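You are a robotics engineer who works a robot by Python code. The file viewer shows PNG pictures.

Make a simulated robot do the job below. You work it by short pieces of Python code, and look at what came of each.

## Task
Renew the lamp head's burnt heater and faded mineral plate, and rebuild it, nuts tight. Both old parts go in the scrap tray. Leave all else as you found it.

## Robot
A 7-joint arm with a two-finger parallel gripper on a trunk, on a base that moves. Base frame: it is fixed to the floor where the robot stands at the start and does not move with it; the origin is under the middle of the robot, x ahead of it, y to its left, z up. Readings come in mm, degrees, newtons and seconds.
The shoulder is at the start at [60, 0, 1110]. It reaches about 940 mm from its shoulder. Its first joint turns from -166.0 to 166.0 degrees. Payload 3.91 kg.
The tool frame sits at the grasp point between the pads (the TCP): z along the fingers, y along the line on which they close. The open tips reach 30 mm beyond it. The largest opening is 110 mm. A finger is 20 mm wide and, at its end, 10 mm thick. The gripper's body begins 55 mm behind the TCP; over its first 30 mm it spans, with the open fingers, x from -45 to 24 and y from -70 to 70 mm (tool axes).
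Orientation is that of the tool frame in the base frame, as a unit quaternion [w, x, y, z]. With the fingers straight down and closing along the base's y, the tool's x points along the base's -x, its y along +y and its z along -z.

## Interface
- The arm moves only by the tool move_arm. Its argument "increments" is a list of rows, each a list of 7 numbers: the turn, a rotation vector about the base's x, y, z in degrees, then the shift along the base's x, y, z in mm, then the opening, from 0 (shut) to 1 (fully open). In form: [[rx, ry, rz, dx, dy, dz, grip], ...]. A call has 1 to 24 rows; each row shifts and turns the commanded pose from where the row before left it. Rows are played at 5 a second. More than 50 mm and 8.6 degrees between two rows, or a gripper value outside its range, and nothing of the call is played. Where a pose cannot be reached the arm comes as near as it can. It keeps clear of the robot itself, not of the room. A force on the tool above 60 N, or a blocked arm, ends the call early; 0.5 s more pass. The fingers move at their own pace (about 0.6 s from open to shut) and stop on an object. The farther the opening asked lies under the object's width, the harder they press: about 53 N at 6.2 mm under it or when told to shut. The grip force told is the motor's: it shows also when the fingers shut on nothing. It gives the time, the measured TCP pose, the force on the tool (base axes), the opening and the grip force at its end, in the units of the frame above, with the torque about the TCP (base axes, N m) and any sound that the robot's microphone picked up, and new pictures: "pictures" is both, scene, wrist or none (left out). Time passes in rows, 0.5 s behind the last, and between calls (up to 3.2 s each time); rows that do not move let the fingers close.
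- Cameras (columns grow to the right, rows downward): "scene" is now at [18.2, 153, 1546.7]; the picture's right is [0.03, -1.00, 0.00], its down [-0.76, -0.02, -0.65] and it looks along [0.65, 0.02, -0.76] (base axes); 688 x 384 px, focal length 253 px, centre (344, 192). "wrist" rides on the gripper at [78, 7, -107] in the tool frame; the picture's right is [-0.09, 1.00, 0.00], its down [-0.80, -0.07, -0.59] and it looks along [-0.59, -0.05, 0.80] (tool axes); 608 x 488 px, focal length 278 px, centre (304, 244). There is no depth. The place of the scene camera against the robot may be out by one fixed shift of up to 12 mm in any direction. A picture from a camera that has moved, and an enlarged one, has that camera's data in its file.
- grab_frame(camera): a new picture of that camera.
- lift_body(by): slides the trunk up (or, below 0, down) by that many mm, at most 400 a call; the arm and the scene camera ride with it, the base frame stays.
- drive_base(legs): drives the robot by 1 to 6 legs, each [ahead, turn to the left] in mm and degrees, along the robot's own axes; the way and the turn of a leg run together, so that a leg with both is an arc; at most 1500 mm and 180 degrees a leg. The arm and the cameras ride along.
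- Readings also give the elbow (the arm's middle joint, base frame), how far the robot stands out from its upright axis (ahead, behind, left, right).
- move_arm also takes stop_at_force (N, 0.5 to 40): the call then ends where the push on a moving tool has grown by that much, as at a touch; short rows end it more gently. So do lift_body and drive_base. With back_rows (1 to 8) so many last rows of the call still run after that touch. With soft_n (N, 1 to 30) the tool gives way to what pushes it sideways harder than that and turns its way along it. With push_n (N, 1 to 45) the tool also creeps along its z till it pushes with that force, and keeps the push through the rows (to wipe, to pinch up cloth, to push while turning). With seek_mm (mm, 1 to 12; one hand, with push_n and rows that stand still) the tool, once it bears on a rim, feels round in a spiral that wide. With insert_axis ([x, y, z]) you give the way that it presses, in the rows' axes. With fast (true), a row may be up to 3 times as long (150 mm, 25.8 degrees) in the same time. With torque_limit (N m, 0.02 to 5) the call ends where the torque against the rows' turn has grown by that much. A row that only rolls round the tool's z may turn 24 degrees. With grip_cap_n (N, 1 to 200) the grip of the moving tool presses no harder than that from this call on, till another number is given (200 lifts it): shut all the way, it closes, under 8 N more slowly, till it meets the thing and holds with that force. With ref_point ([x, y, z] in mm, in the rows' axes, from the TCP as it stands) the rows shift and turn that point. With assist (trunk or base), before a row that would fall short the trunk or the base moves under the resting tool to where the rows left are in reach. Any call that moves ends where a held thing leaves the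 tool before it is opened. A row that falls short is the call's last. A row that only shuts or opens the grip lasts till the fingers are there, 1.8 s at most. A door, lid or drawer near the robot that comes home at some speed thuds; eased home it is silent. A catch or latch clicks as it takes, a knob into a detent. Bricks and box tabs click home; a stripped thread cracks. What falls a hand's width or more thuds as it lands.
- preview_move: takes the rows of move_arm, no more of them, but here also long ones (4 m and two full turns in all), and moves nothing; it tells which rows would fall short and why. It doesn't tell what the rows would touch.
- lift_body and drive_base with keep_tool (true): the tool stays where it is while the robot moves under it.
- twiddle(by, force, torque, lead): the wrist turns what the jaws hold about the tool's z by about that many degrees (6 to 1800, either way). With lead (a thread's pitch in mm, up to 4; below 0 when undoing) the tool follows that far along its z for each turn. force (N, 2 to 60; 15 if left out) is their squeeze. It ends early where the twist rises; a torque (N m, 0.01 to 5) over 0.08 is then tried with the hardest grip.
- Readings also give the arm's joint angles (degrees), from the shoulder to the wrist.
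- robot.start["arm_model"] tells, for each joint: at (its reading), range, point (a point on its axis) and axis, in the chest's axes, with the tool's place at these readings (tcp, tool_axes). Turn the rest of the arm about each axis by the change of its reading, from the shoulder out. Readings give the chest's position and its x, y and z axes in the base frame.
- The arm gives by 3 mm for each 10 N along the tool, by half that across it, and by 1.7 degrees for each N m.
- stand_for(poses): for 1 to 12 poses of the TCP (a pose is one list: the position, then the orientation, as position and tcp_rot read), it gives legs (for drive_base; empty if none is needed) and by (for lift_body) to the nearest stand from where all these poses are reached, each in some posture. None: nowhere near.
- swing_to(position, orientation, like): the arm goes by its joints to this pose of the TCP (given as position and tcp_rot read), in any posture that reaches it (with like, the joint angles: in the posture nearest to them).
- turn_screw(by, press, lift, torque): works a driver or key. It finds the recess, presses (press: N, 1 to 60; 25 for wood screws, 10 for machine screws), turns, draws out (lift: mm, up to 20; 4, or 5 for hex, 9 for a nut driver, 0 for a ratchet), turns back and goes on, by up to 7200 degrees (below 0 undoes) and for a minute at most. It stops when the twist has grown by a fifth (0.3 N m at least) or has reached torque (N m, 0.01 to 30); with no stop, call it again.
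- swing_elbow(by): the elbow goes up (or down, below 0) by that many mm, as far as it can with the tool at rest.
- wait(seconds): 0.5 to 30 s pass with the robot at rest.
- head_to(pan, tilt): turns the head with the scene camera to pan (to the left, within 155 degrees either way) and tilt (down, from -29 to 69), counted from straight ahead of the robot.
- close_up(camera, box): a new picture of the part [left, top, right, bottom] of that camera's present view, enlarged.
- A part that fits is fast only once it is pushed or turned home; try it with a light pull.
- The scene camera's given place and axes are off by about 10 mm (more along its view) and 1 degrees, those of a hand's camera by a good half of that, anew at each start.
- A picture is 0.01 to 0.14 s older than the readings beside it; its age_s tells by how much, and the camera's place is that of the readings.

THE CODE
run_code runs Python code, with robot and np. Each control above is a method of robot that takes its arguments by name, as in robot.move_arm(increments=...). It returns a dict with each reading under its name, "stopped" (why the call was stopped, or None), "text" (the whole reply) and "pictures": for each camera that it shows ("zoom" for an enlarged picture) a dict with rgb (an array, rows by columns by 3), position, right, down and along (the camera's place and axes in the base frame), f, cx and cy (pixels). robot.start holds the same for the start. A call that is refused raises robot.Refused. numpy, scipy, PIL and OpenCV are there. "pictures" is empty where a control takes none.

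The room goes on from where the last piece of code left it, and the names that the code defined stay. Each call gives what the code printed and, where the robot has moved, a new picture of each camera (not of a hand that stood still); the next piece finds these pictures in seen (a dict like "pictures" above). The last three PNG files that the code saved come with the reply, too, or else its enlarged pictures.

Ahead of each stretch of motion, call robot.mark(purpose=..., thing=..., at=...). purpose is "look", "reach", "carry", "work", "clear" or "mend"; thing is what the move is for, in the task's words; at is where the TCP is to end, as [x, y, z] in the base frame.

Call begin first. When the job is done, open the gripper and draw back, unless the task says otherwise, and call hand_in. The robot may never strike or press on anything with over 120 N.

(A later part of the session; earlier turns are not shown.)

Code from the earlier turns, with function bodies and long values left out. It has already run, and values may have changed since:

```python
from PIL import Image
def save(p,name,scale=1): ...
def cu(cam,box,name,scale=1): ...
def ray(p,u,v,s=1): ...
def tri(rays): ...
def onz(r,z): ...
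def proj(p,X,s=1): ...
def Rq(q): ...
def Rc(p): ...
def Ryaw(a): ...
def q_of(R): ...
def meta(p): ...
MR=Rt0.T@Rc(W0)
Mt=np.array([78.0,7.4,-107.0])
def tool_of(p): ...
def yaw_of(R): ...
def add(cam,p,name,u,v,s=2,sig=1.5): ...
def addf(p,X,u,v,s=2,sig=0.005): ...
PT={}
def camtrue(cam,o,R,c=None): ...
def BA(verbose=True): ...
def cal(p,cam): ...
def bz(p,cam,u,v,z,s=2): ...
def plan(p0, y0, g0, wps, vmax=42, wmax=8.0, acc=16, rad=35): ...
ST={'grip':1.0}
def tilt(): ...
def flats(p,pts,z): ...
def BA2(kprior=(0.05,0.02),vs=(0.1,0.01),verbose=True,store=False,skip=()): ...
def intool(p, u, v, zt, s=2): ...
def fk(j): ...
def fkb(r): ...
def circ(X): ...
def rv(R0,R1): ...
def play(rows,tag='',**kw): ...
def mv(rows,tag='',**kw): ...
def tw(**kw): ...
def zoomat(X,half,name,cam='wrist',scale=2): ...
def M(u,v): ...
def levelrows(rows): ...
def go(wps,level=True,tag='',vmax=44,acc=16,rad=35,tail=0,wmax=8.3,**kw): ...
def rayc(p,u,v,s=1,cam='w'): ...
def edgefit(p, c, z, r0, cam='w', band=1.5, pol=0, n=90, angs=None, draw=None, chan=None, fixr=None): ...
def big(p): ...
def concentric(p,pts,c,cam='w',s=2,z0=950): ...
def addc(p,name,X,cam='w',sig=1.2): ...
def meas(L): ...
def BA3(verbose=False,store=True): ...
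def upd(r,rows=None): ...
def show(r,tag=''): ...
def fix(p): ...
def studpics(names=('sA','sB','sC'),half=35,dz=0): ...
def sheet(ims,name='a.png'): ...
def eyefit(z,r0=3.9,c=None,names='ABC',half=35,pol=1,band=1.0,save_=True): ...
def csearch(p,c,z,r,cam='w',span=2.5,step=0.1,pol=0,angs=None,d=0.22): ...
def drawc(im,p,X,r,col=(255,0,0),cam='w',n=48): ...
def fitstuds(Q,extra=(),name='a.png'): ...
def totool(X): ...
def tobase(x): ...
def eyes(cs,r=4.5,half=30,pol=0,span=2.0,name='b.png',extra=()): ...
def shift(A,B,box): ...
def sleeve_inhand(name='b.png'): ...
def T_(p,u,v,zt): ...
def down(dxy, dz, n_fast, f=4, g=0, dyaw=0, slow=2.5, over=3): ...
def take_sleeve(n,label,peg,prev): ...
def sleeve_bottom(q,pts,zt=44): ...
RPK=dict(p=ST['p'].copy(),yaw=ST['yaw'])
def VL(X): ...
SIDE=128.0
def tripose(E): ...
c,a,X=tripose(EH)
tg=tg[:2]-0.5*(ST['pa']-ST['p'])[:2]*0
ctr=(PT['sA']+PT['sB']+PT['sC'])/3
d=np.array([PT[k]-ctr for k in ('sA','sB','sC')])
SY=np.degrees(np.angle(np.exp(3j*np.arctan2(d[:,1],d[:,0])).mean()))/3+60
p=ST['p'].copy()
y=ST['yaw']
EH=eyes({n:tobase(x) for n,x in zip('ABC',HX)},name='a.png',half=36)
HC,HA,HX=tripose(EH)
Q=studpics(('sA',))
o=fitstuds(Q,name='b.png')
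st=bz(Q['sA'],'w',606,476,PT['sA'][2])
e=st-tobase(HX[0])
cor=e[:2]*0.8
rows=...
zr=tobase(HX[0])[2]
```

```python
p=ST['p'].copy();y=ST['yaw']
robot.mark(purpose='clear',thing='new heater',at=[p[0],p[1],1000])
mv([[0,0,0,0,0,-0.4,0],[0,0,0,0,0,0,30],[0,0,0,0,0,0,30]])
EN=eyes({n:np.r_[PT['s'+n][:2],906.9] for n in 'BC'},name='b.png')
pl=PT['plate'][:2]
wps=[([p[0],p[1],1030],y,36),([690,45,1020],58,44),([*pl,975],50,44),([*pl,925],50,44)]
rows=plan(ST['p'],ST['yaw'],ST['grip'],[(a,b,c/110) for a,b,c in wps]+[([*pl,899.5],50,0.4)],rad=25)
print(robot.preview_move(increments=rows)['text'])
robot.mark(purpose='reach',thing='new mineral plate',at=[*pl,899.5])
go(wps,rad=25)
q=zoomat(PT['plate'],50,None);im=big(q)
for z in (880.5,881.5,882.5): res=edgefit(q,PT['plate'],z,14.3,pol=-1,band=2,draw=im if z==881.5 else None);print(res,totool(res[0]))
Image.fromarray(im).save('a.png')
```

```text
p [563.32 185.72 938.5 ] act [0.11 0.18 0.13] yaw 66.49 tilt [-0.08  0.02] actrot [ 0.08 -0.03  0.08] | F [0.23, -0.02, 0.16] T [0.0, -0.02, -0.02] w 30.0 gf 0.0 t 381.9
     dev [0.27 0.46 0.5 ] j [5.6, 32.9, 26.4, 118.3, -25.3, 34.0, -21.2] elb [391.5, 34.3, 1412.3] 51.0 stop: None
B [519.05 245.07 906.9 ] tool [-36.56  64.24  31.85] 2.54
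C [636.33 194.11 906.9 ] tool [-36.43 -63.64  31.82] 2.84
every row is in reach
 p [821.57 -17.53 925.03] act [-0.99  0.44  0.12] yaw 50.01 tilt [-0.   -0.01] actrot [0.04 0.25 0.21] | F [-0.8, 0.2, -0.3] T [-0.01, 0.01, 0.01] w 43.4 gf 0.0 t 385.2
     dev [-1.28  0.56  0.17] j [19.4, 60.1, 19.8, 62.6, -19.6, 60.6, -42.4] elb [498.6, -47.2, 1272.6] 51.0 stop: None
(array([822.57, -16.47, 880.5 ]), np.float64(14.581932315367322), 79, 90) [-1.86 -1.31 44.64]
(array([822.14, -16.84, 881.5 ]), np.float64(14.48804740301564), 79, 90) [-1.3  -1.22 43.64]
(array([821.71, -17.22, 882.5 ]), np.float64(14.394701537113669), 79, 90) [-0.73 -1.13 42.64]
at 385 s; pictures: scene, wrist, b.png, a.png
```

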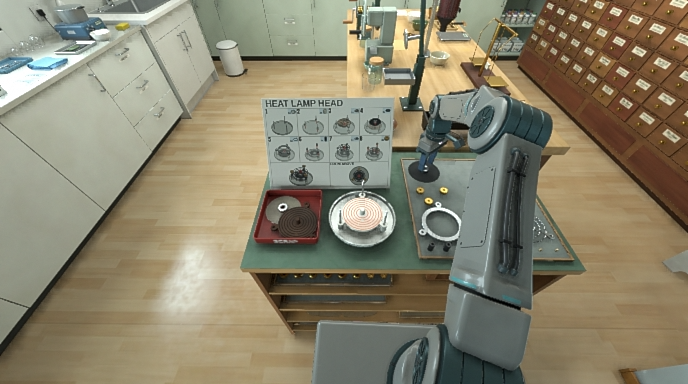

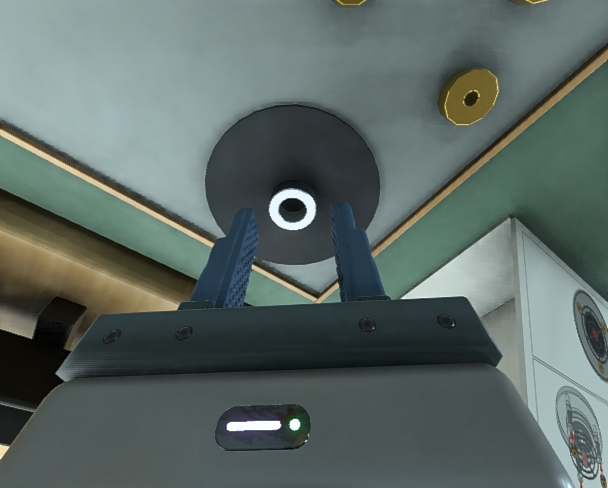

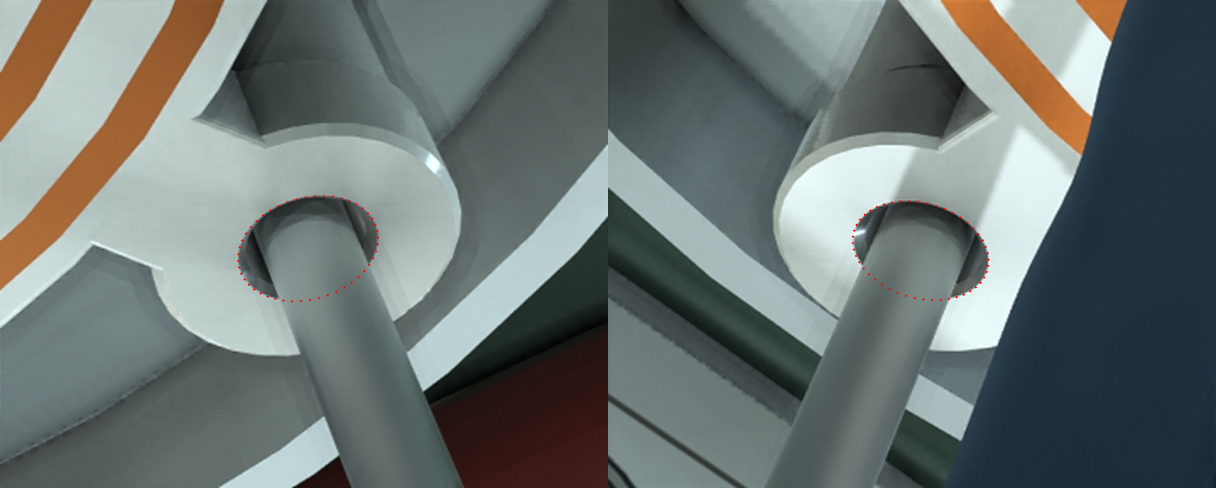

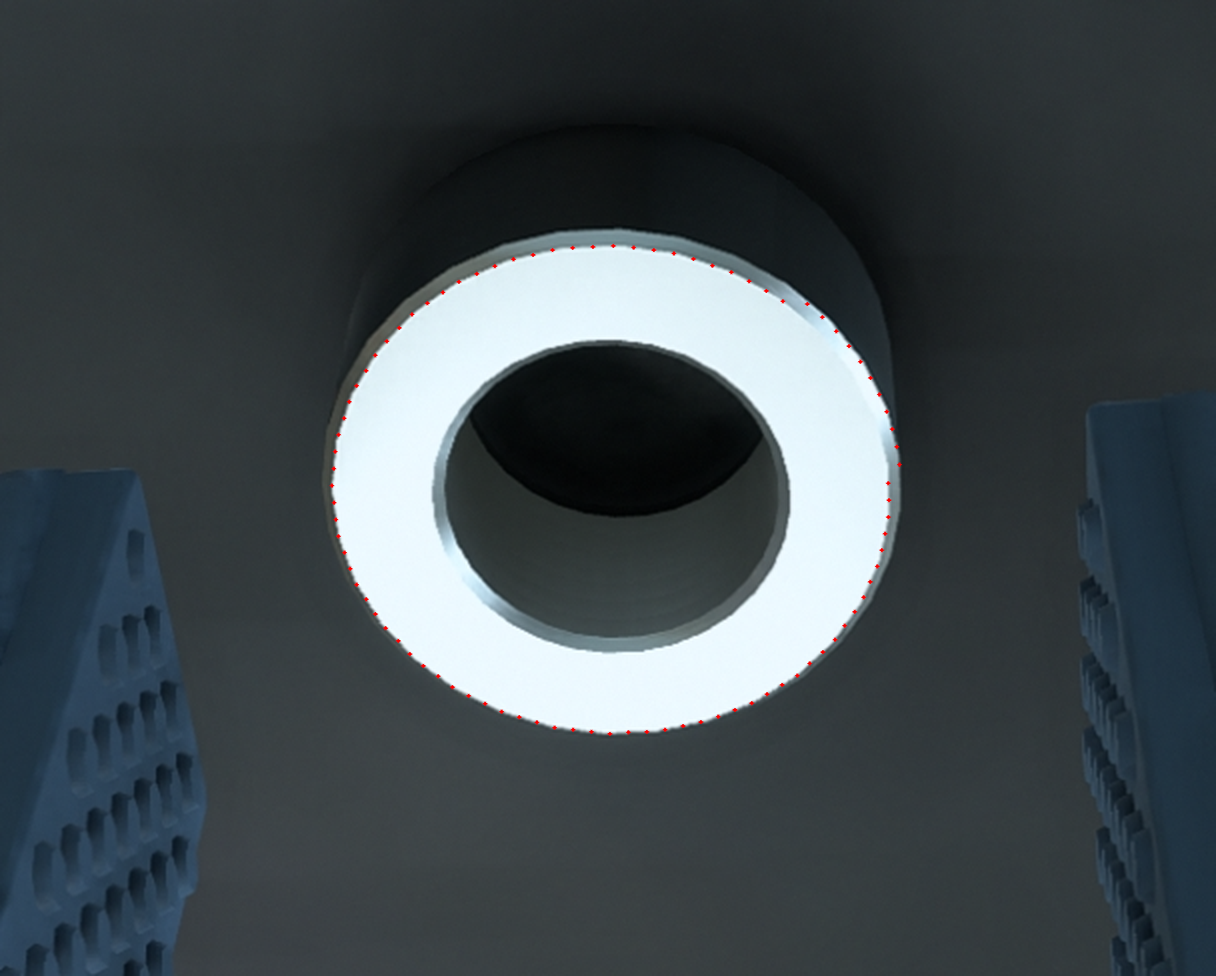

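```python
r=go([([821.95,-17.3,900],50,42)],vmax=16,acc=8)
r=mv([[0,0,0,0,0,0,0]],grip_cap_n=35)
def hub_inhand(name=None):
    q=zoomat(tobase([0,0,17.6]),50,None);im=big(q);X,r_,a,b=edgefit(q,tobase([0,0,17.6]),tobase([0,0,17.6])[2],14.4,pol=-1,band=2,draw=im)
    o=camtrue('w',Mt,MR)[0];x=o+(totool(X)-o)*14.4/r_;print('hub in tool',x,r_,a,b)
    if name: Image.fromarray(im).save(name)
    return x
hx=hub_inhand()
robot.mark(purpose='carry',thing='new mineral plate',at=[*ctr[:2],941.5])
p=ST['p'].copy();y=ST['yaw'];c=np.array([563.0,185.25])-(Ryaw(66.4)@hx)[:2]
r=go([([p[0]-5,p[1],975],y,0),([680,30,1028],58,0),([*c,1028],66.4,0),([*c,966],66.4,0)],rad=22,vmax=38,acc=10,tail=1)
hx=hub_inhand('a.png')
Q=studpics();o=fitstuds(Q,name='b.png')
ts=cu('scene',[325,172,400,248],'c.png',2)
```

```text
p [821.88 -17.23 899.99] act [-0.1   0.11 -0.01] yaw 49.97 tilt [-0.02 -0.09] actrot [ 0.05  0.19 -0.06] | F [-0.6, -0.1, 0.4] T [-0.01, 0.0, 0.06] w 42.5 gf 0.0 t 386.3
     dev [-0.26  0.28 -0.02] j [19.1, 62.4, 19.2, 62.1, -19.8, 58.8, -42.1] elb [505.5, -49.2, 1257.7] 51.0 stop: None
 p [821.76 -17.4  899.87] act [-0.19 -0.28 -0.16] yaw 49.95 tilt [-0.02 -0.07] actrot [-0.01 -0.04 -0.06] | F [0.01, 0.16, 0.0] T [0.07, -0.1, 0.01] w 29.3 gf 31.9 t 387.5
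     dev [-0.49 -0.7  -0.43] j [19.1, 62.2, 19.1, 62.6, -19.9, 58.2, -42.0] elb [506.0, -50.4, 1257.2] 51.0 stop: None
hub in tool [-0.52  0.21 18.18] 14.334929941499613 90 90
 p [562.93 184.78 966.02] act [-0.45  0.8   0.16] yaw 66.40 tilt [ 0.01 -0.  ] actrot [-0.19  0.03 -0.02] | F [0.8, 0.6, -1.4] T [-0.03, -0.02, -0.01] w 29.3 gf 31.6 t 391.3
     dev [-0.57  1.02  0.21] j [7.5, 29.9, 28.8, 117.8, -23.2, 37.9, -22.7] elb [379.8, 27.1, 1427.6] 51.0 stop: None
hub in tool [ 2.38  0.73 14.54] 14.752831077931285 62 90
sA [-0.16  0.71  0.  ] 1.75
sB [-0.51  0.2   0.  ] 0.33
sC [ 0.33 -0.46  0.  ] 0.41
at 391 s; pictures: scene, wrist, a.png, b.png, c.png
```

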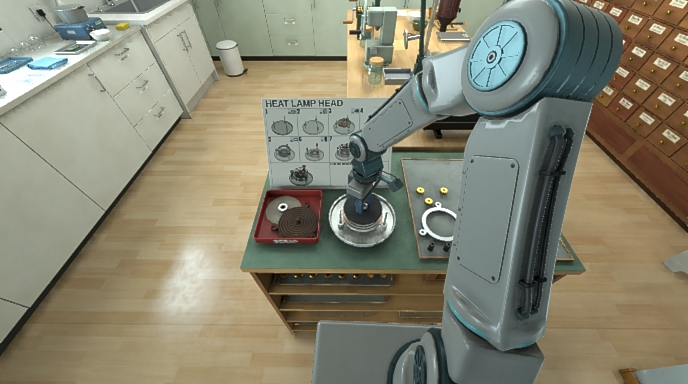

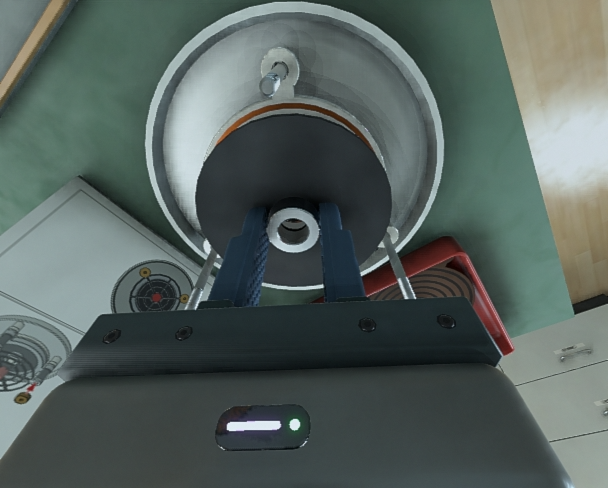

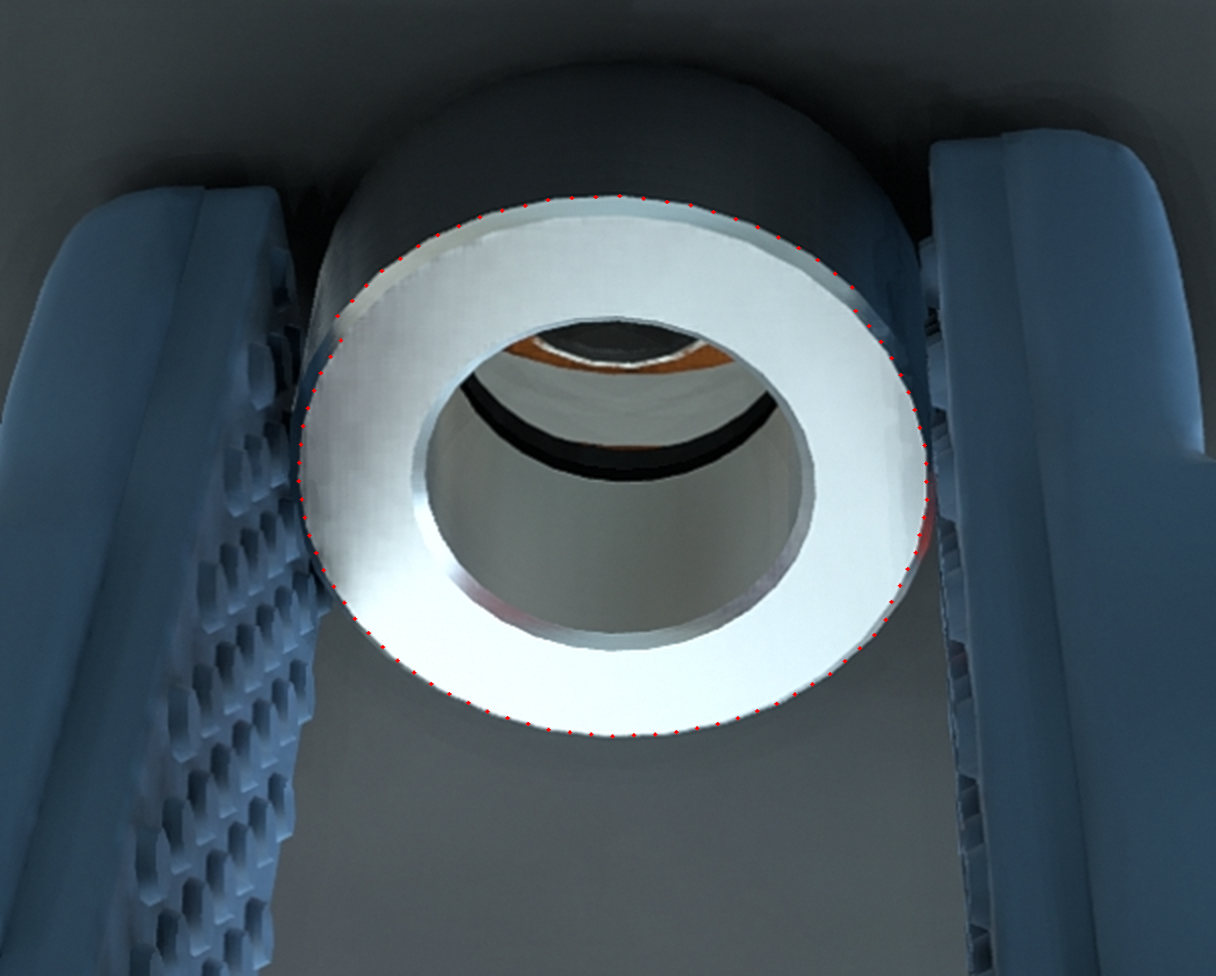

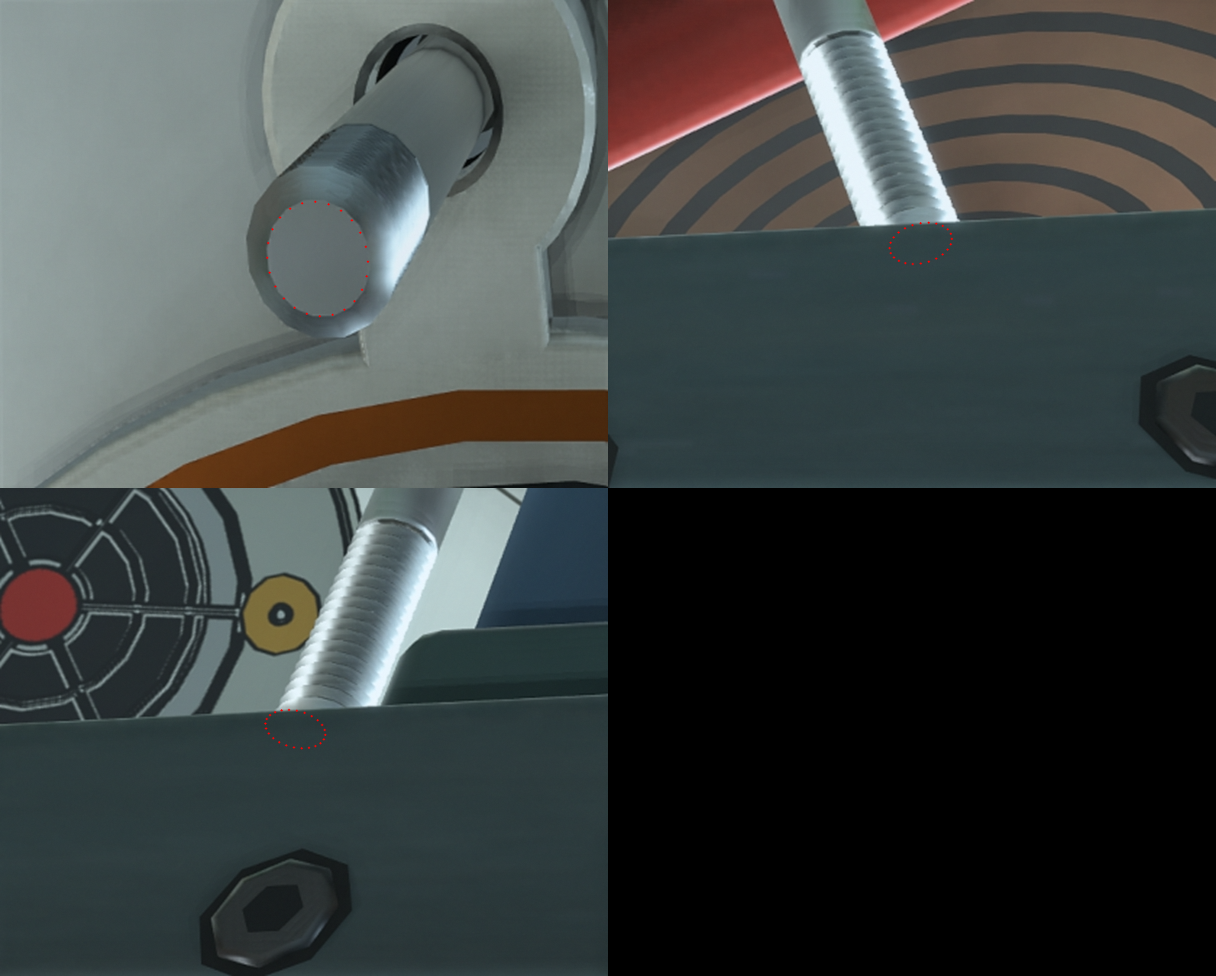

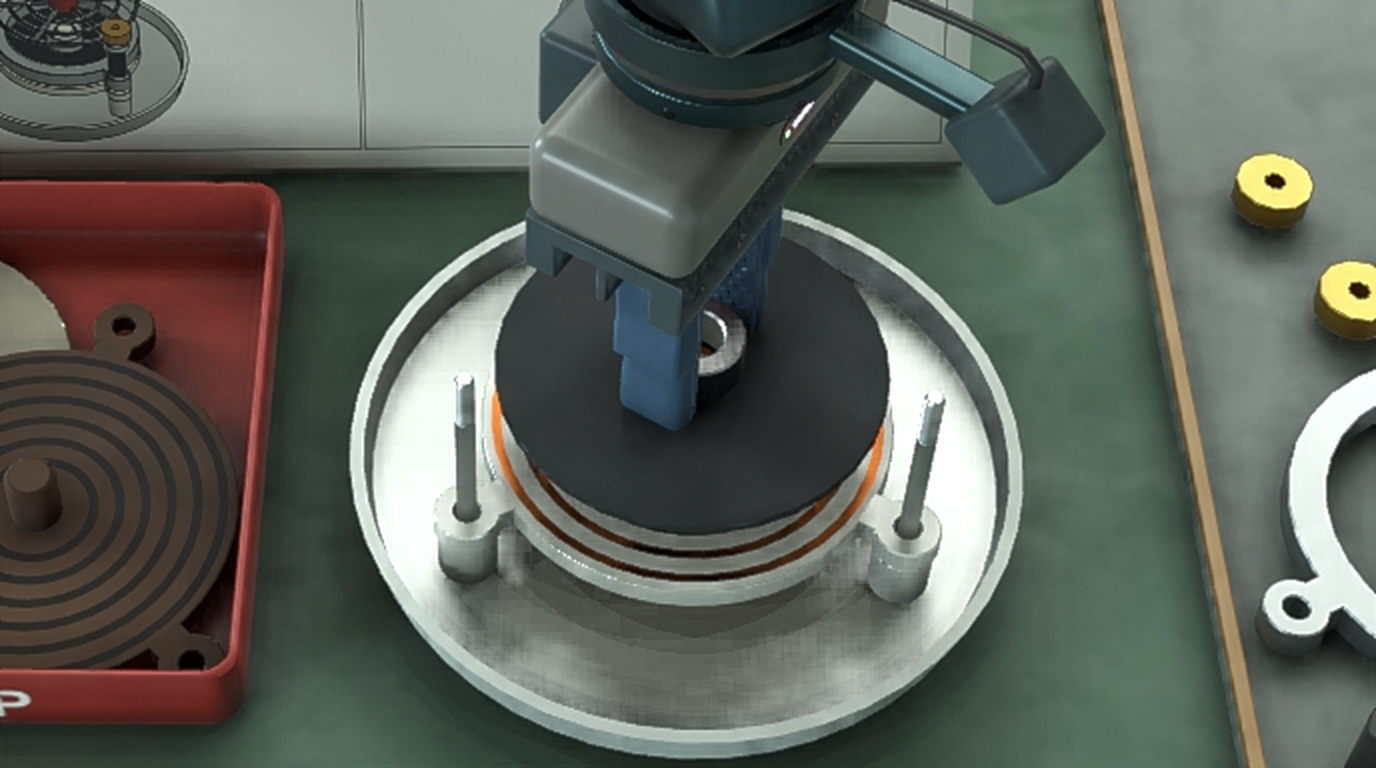

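```python
q=zoomat(tobase([0,0,17.6]),50,None);print(intool(q,614,483,18.2))
r=down((0.25,0.0),ST['p'][2]-942,0,f=6,over=4)
ts=cu('scene',[325,172,400,248],'c.png',2)
```

```text
[-0.15  0.26 18.2 ]
 p [563.19 184.9  941.76] act [0.01 0.14 0.  ] yaw 66.40 tilt [ 0.07 -0.02] actrot [-0.13  0.05 -0.  ] | F [0.0, 0.8, -2.1] T [0.01, -0.02, 0.03] w 29.3 gf 31.6 t 393.4
     dev [0.04 0.39 3.76] j [5.8, 32.7, 26.7, 118.2, -25.3, 34.9, -21.0] elb [394.7, 36.1, 1414.7] 51.0 stop: stopped in row 8: the force on the tool changed by as much as was asked; the commanded pose now lies on the row's line, as far along as the tool got
at 393 s; pictures: scene, wrist, c.png
```

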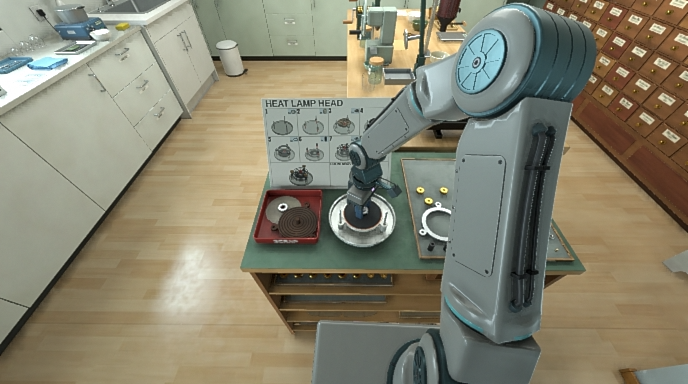

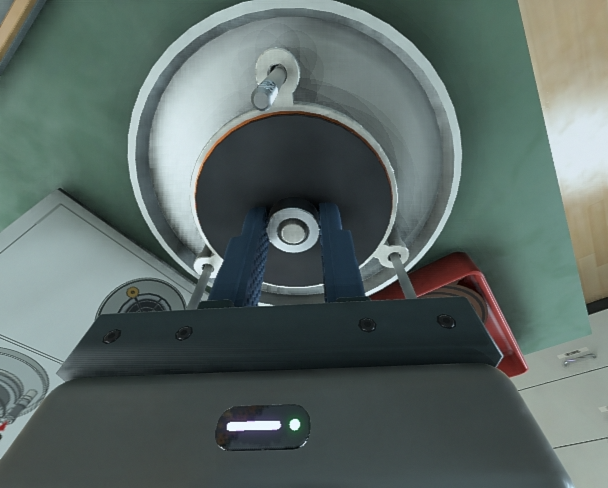

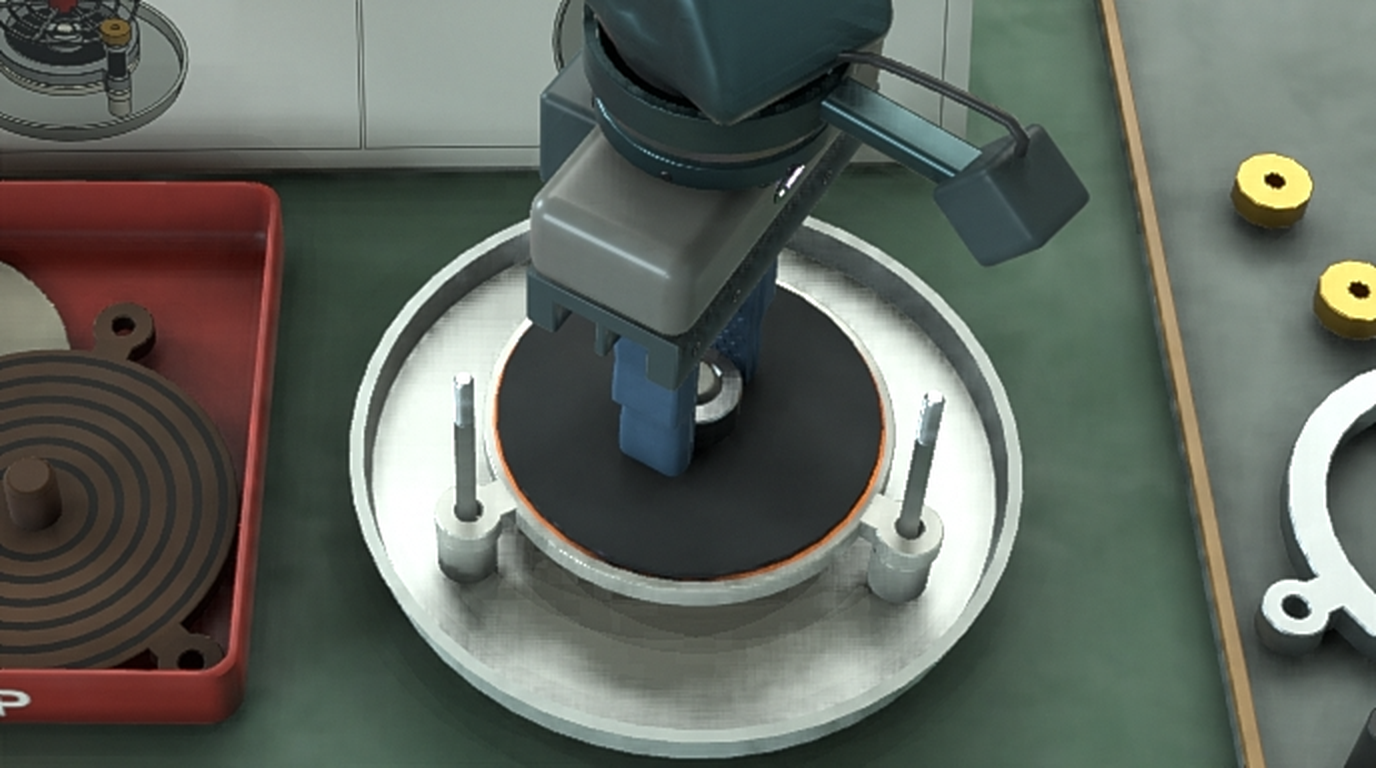

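```python
p=ST['p'].copy();y=ST['yaw']
robot.mark(purpose='clear',thing='new mineral plate',at=[p[0],p[1],1000])
mv([[0,0,0,0,0,-0.3,0],[0,0,0,0,0,0,42],[0,0,0,0,0,0,42]])
hx=eyes({'hub':np.r_[ctr[:2],924]},r=9.2,half=50,name='b.png')
rp=RPK['p'];robot.mark(purpose='reach',thing='clamp ring',at=[*rp[:2],896.3])
go([([p[0],p[1],1030],y,40),([600,40,1020],50,26),([*rp[:2],975],37.5,22),([*rp[:2],918],37.5,22)],rad=25)
E=eyes({n:np.r_[RPK['eyes'][n][:2],876.8] for n in 'AB'},span=2.5,half=36,name='a.png')
def ringpose(E,z=None):
    o=camtrue('w',Mt,MR)[0];X=np.array([totool(E[n]) for n in 'AB']);z0=X[:,2].mean()
    X=np.array([o+(x-o)*(z0-o[2])/(x[2]-o[2]) for x in X]);s=np.linalg.norm(X[1]-X[0])
    X=o+(X-o)*(SIDE/s if z is None else (z-o[2])/(z0-o[2]))
    u=(X[1]-X[0])[:2]/np.linalg.norm((X[1]-X[0])[:2]);c=X.mean(0)+np.r_[-u[1],u[0],0]*SIDE/np.sqrt(12)
    a=np.degrees(np.arctan2(u[1],u[0]))-120;print('ring centre',c,'angle %.2f'%a,'A',X[0],'B',X[1]);return c,a,X
ringpose(E)
```

```text
p [563.41 184.93 941.47] act [0.32 0.05 0.01] yaw 66.39 tilt [ 0.11 -0.03] actrot [-0.09  0.01 -0.02] | F [0.03, 0.32, -0.07] T [-0.01, -0.02, 0.03] w 42.5 gf 0.0 t 394.3
     dev [0.81 0.13 0.03] j [5.7, 32.8, 26.6, 118.1, -25.4, 34.8, -20.9] elb [391.1, 34.1, 1413.9] 51.0 stop: None
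hub [563.49 185.21 924.  ] tool [-0.17  0.32 17.47] 3.12
 p [ 619.56 -104.62  917.73] act [ 0.1   0.51 -1.28] yaw 37.50 tilt [-0. -0.] actrot [ 0.07  0.08 -0.07] | F [0.2, -0.2, -0.2] T [-0.01, 0.01, -0.03] w 22.2 gf 0.0 t 397.3
     dev [ 0.14  0.65 -1.76] j [34.8, 37.7, 17.0, 111.1, -18.6, 34.0, -35.9] elb [393.4, -96.9, 1388.5] 51.0 stop: None
A [ 554.83 -127.34  876.8 ] tool [65.59 20.88 39.72] 1.85
B [544.27  -0.   876.8 ] tool [ -3.42 128.42  39.89] 2.55
ring centre [-0.13 54.82 40.18] angle 2.68 A [65.52 20.9  40.18] B [ -3.59 128.64  40.18]
at 397 s; pictures: scene, wrist, b.png, a.png
```

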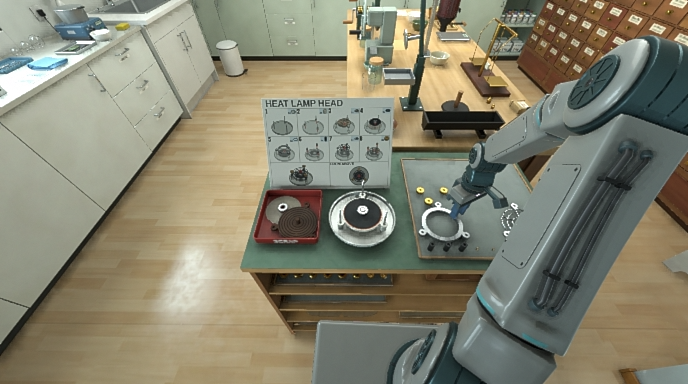

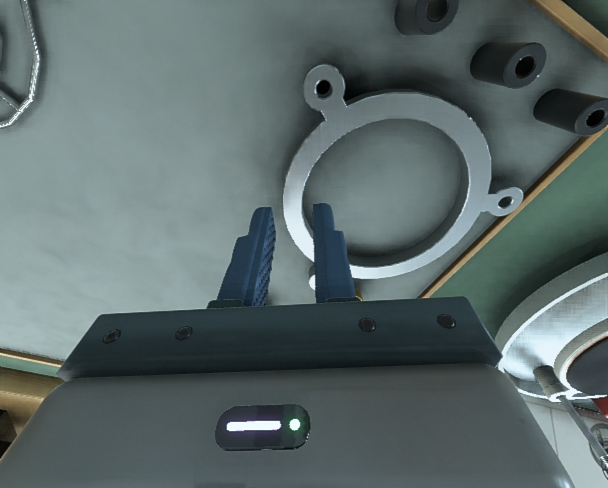

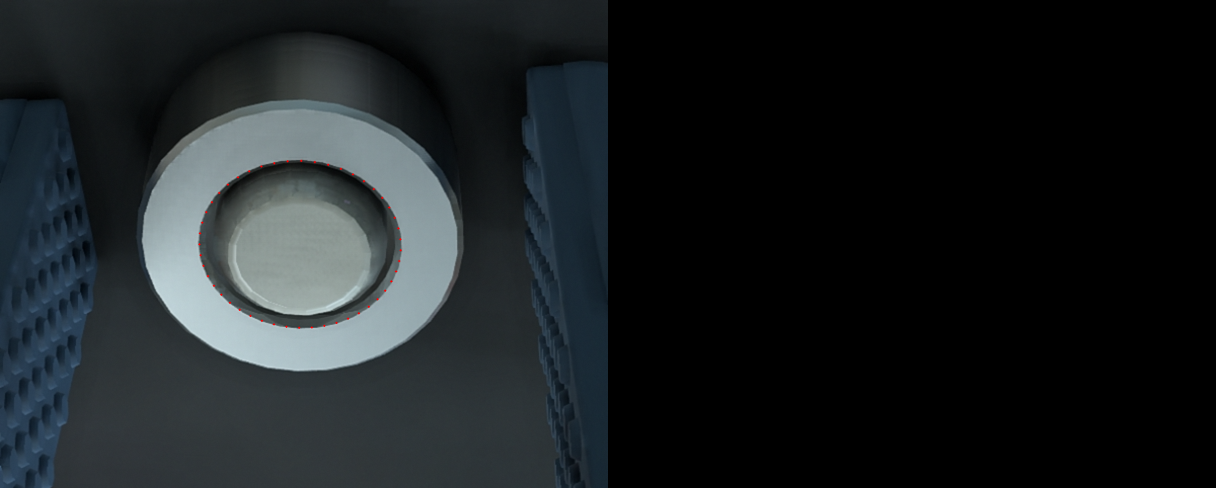

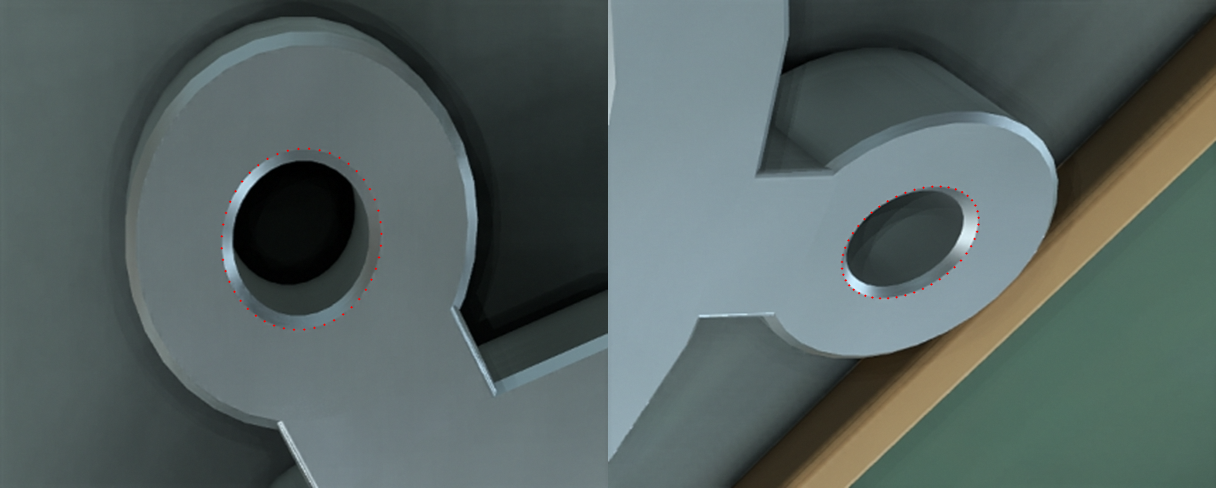

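```python
r=go([([619.5,-104.65,896.3],37.5,21)],vmax=12,acc=8)
r=mv([[0,0,0,0,0,0,0]],grip_cap_n=40)
E=eyes({'A':tobase([65,21.2,19.6]),'B':tobase([-3.9,128.9,19.6])},span=3,half=36,name='c.png')
RC,RA,RX=ringpose(E)
yw=SY-30+RA;c=ctr[:2]+[0,0.15]-(Ryaw(yw)@RC)[:2];print(yw,c)
robot.mark(purpose='carry',thing='clamp ring',at=[*c,941])
p=ST['p'].copy();y=ST['yaw']
r=go([([p[0],p[1],975],y,0),([612,-10,1026],yw,0),([*c,1026],yw,0),([*c,1007],yw,0)],rad=30,vmax=30,acc=8,tail=1)
E=eyes({n:tobase(x) for n,x in zip('AB',RX)},span=3,half=36,name='a.png')
RC,RA,RX=ringpose(E)
Q=studpics(('sA','sB'));o=fitstuds(Q,name='b.png')
ts=cu('scene',[325,172,400,248],'c.png',2)
```

```text
p [ 619.66 -104.74  896.7 ] act [ 0.23 -0.12  0.38] yaw 37.48 tilt [ 0.01 -0.  ] actrot [-0.02  0.01 -0.04] | F [0.0, 0.2, 0.1] T [-0.03, -0.01, 0.0] w 20.8 gf 0.0 t 398.4
     dev [ 0.6  -0.32  1.12] j [33.9, 39.9, 15.8, 111.1, -19.6, 31.6, -35.1] elb [405.1, -99.1, 1383.9] 51.0 stop: None
 p [ 619.73 -104.77  896.8 ] act [ 0.11 -0.05  0.13] yaw 37.48 tilt [ 0.01 -0.02] actrot [-0.    0.03 -0.  ] | F [-0.16, -0.03, 0.05] T [0.0, -0.03, 0.01] w 10.3 gf 39.0 t 399.2
     dev [ 0.27 -0.13  0.36] j [33.9, 40.0, 15.8, 111.1, -19.6, 31.6, -35.2] elb [405.1, -99.1, 1383.9] 51.0 stop: None
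A [ 554.32 -127.25  877.39] tool [65.63 22.04 19.6 ] 2.04
B [544.58   0.26 877.38] tool [ -4.22 129.17  19.6 ] 2.72
ring centre [-0.3  55.48 19.72] angle 3.10 A [65.61 22.05 19.72] B [ -4.3  129.28  19.72]
39.52287143444124 [598.09 142.23]
 p [ 598.07  142.24 1006.95] act [-0.2   0.04 -0.36] yaw 39.51 tilt [ 0.01 -0.  ] actrot [-0.17  0.02 -0.17] | F [0.7, -0.3, -0.7] T [-0.04, -0.1, 0.01] w 10.2 gf 39.1 t 403.0
     dev [-0.25  0.06 -0.47] j [9.8, 26.4, 23.7, 112.8, -15.1, 43.9, -9.7] elb [357.3, 18.3, 1439.7] 51.0 stop: None
A [533.12 117.72 986.97] tool [65.61 22.09 19.72] 1.95
B [519.35 244.93 986.59] tool [ -4.38 129.21  19.72] 2.72
ring centre [-0.34 55.46 19.76] angle 3.16 A [65.6  22.1  19.76] B [ -4.41 129.25  19.76]
sA [-0.48  0.7   0.  ] 1.07
sB [ 0.2 -2.5  0. ] 0.52
at 403 s; pictures: scene, wrist, a.png, b.png, c.png
```

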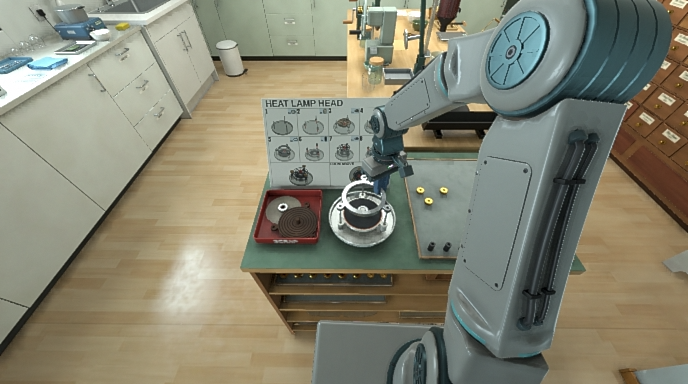

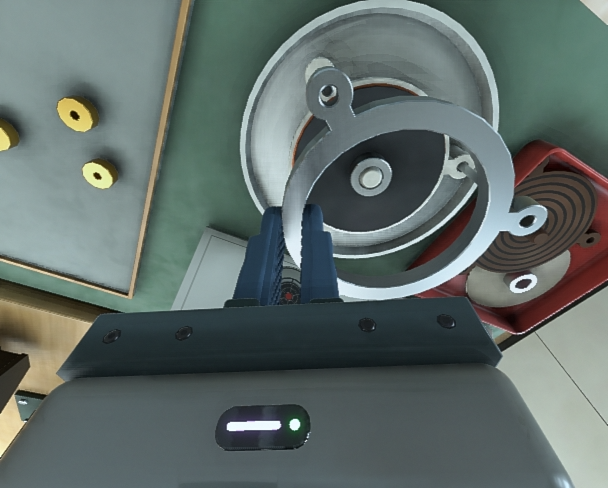

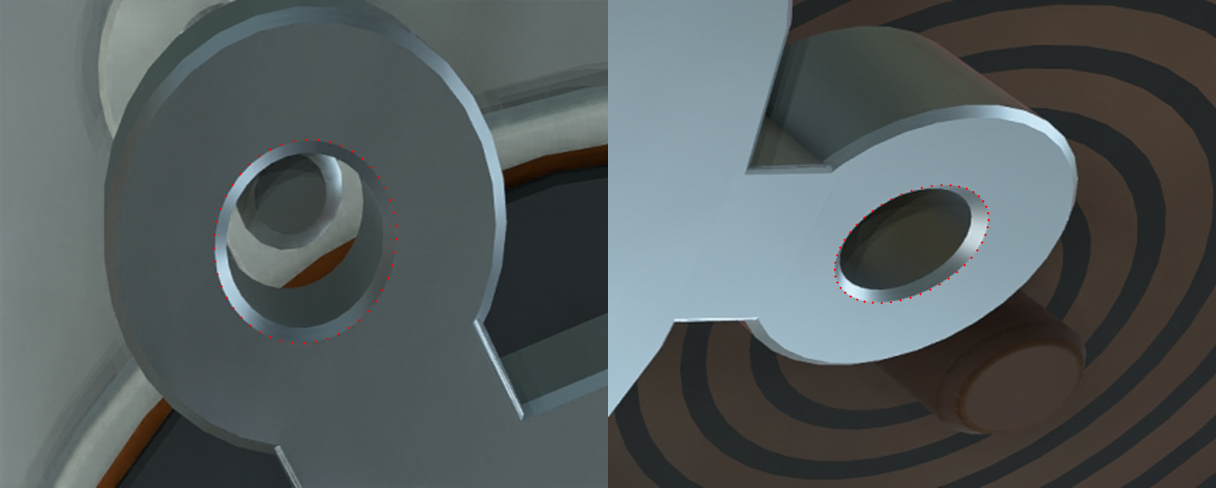

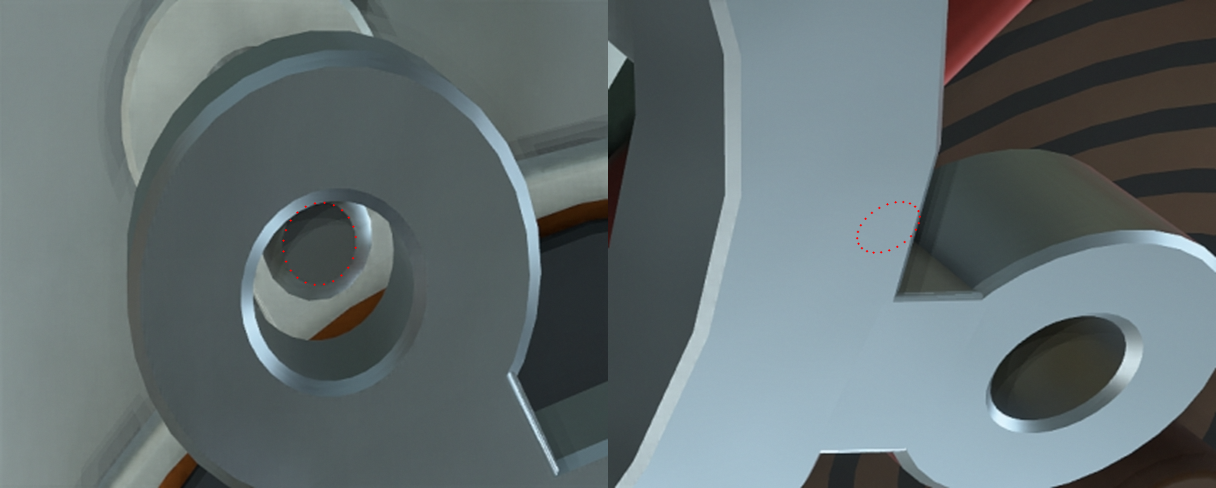

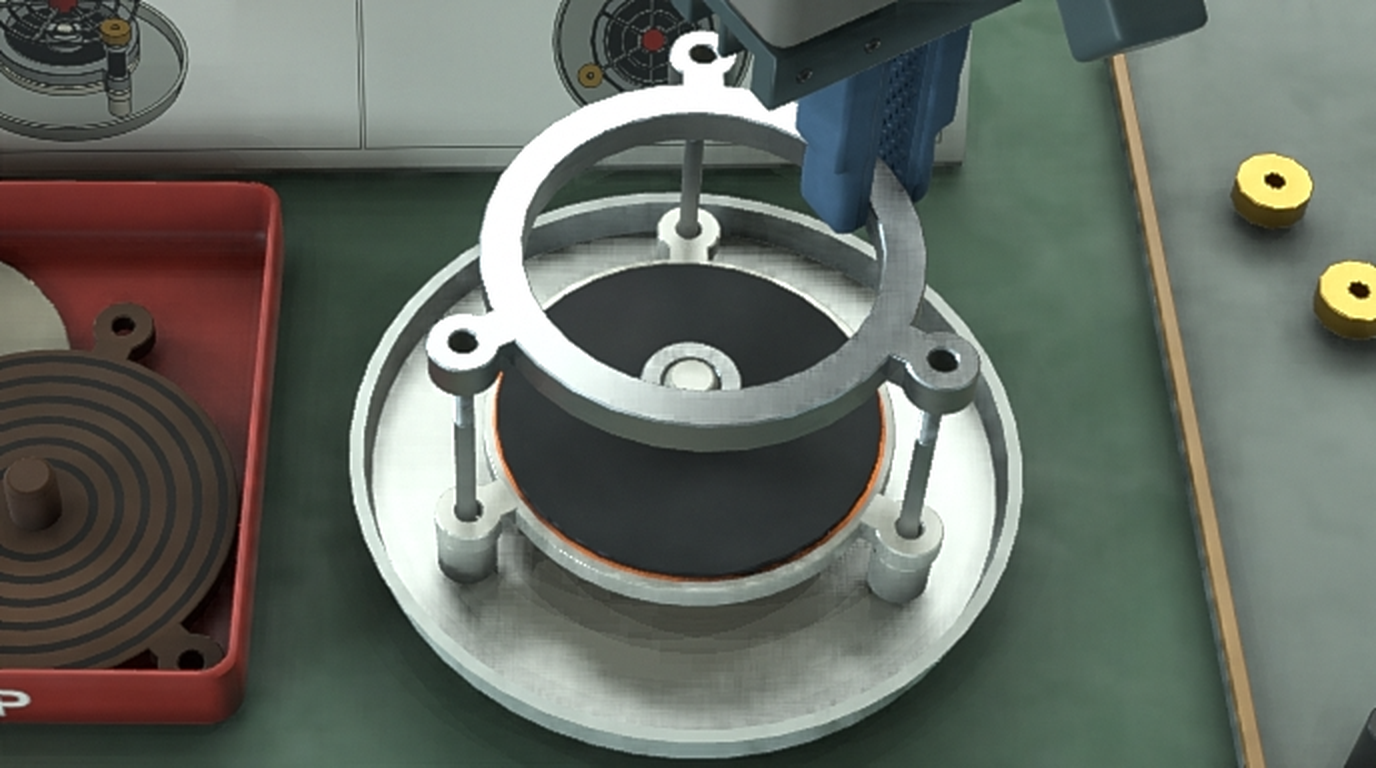

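```python
cor=np.array([-0.2,0.35])
rows=[[0,0,0.05,cor[0]/2,cor[1]/2,-1.5,0],[0,0,0.05,cor[0]/2,cor[1]/2,-2,0]]+[[0,0,0,0,0,-2.5,0]]*3+[[0,0,0,0,0,-5,0]]*10+[[0,0,0,0,0,-2.5,0]]*4
r=mv(rows,stop_at_force=6)
E=eyes({n:tobase(x) for n,x in zip('AB',RX)},span=3,half=45,name='a.png')
ts=cu('scene',[325,172,400,248],'c.png',2)
```

```text
p [598.07 142.76 941.63] act [0.25 0.21 0.  ] yaw 39.55 tilt [0.02 0.03] actrot [-0.02 -0.06 -0.13] | F [0.4, -0.6, 0.8] T [0.02, -0.13, 0.05] w 10.2 gf 39.0 t 407.3
     dev [0.67 0.57 5.68] j [6.7, 33.2, 20.0, 114.6, -19.1, 35.2, -6.4] elb [398.9, 26.4, 1412.5] 51.0 stop: stopped in row 19: the force on the tool changed by as much as was asked; the commanded pose now lies on the row's line, as far along as the tool got
A [533.66 118.43 921.8 ] tool [65.55 22.13 19.76] 1.87
B [519.71 246.5  921.68] tool [ -5.   129.92  19.76] 2.33
at 407 s; pictures: scene, wrist, a.png, c.png
```

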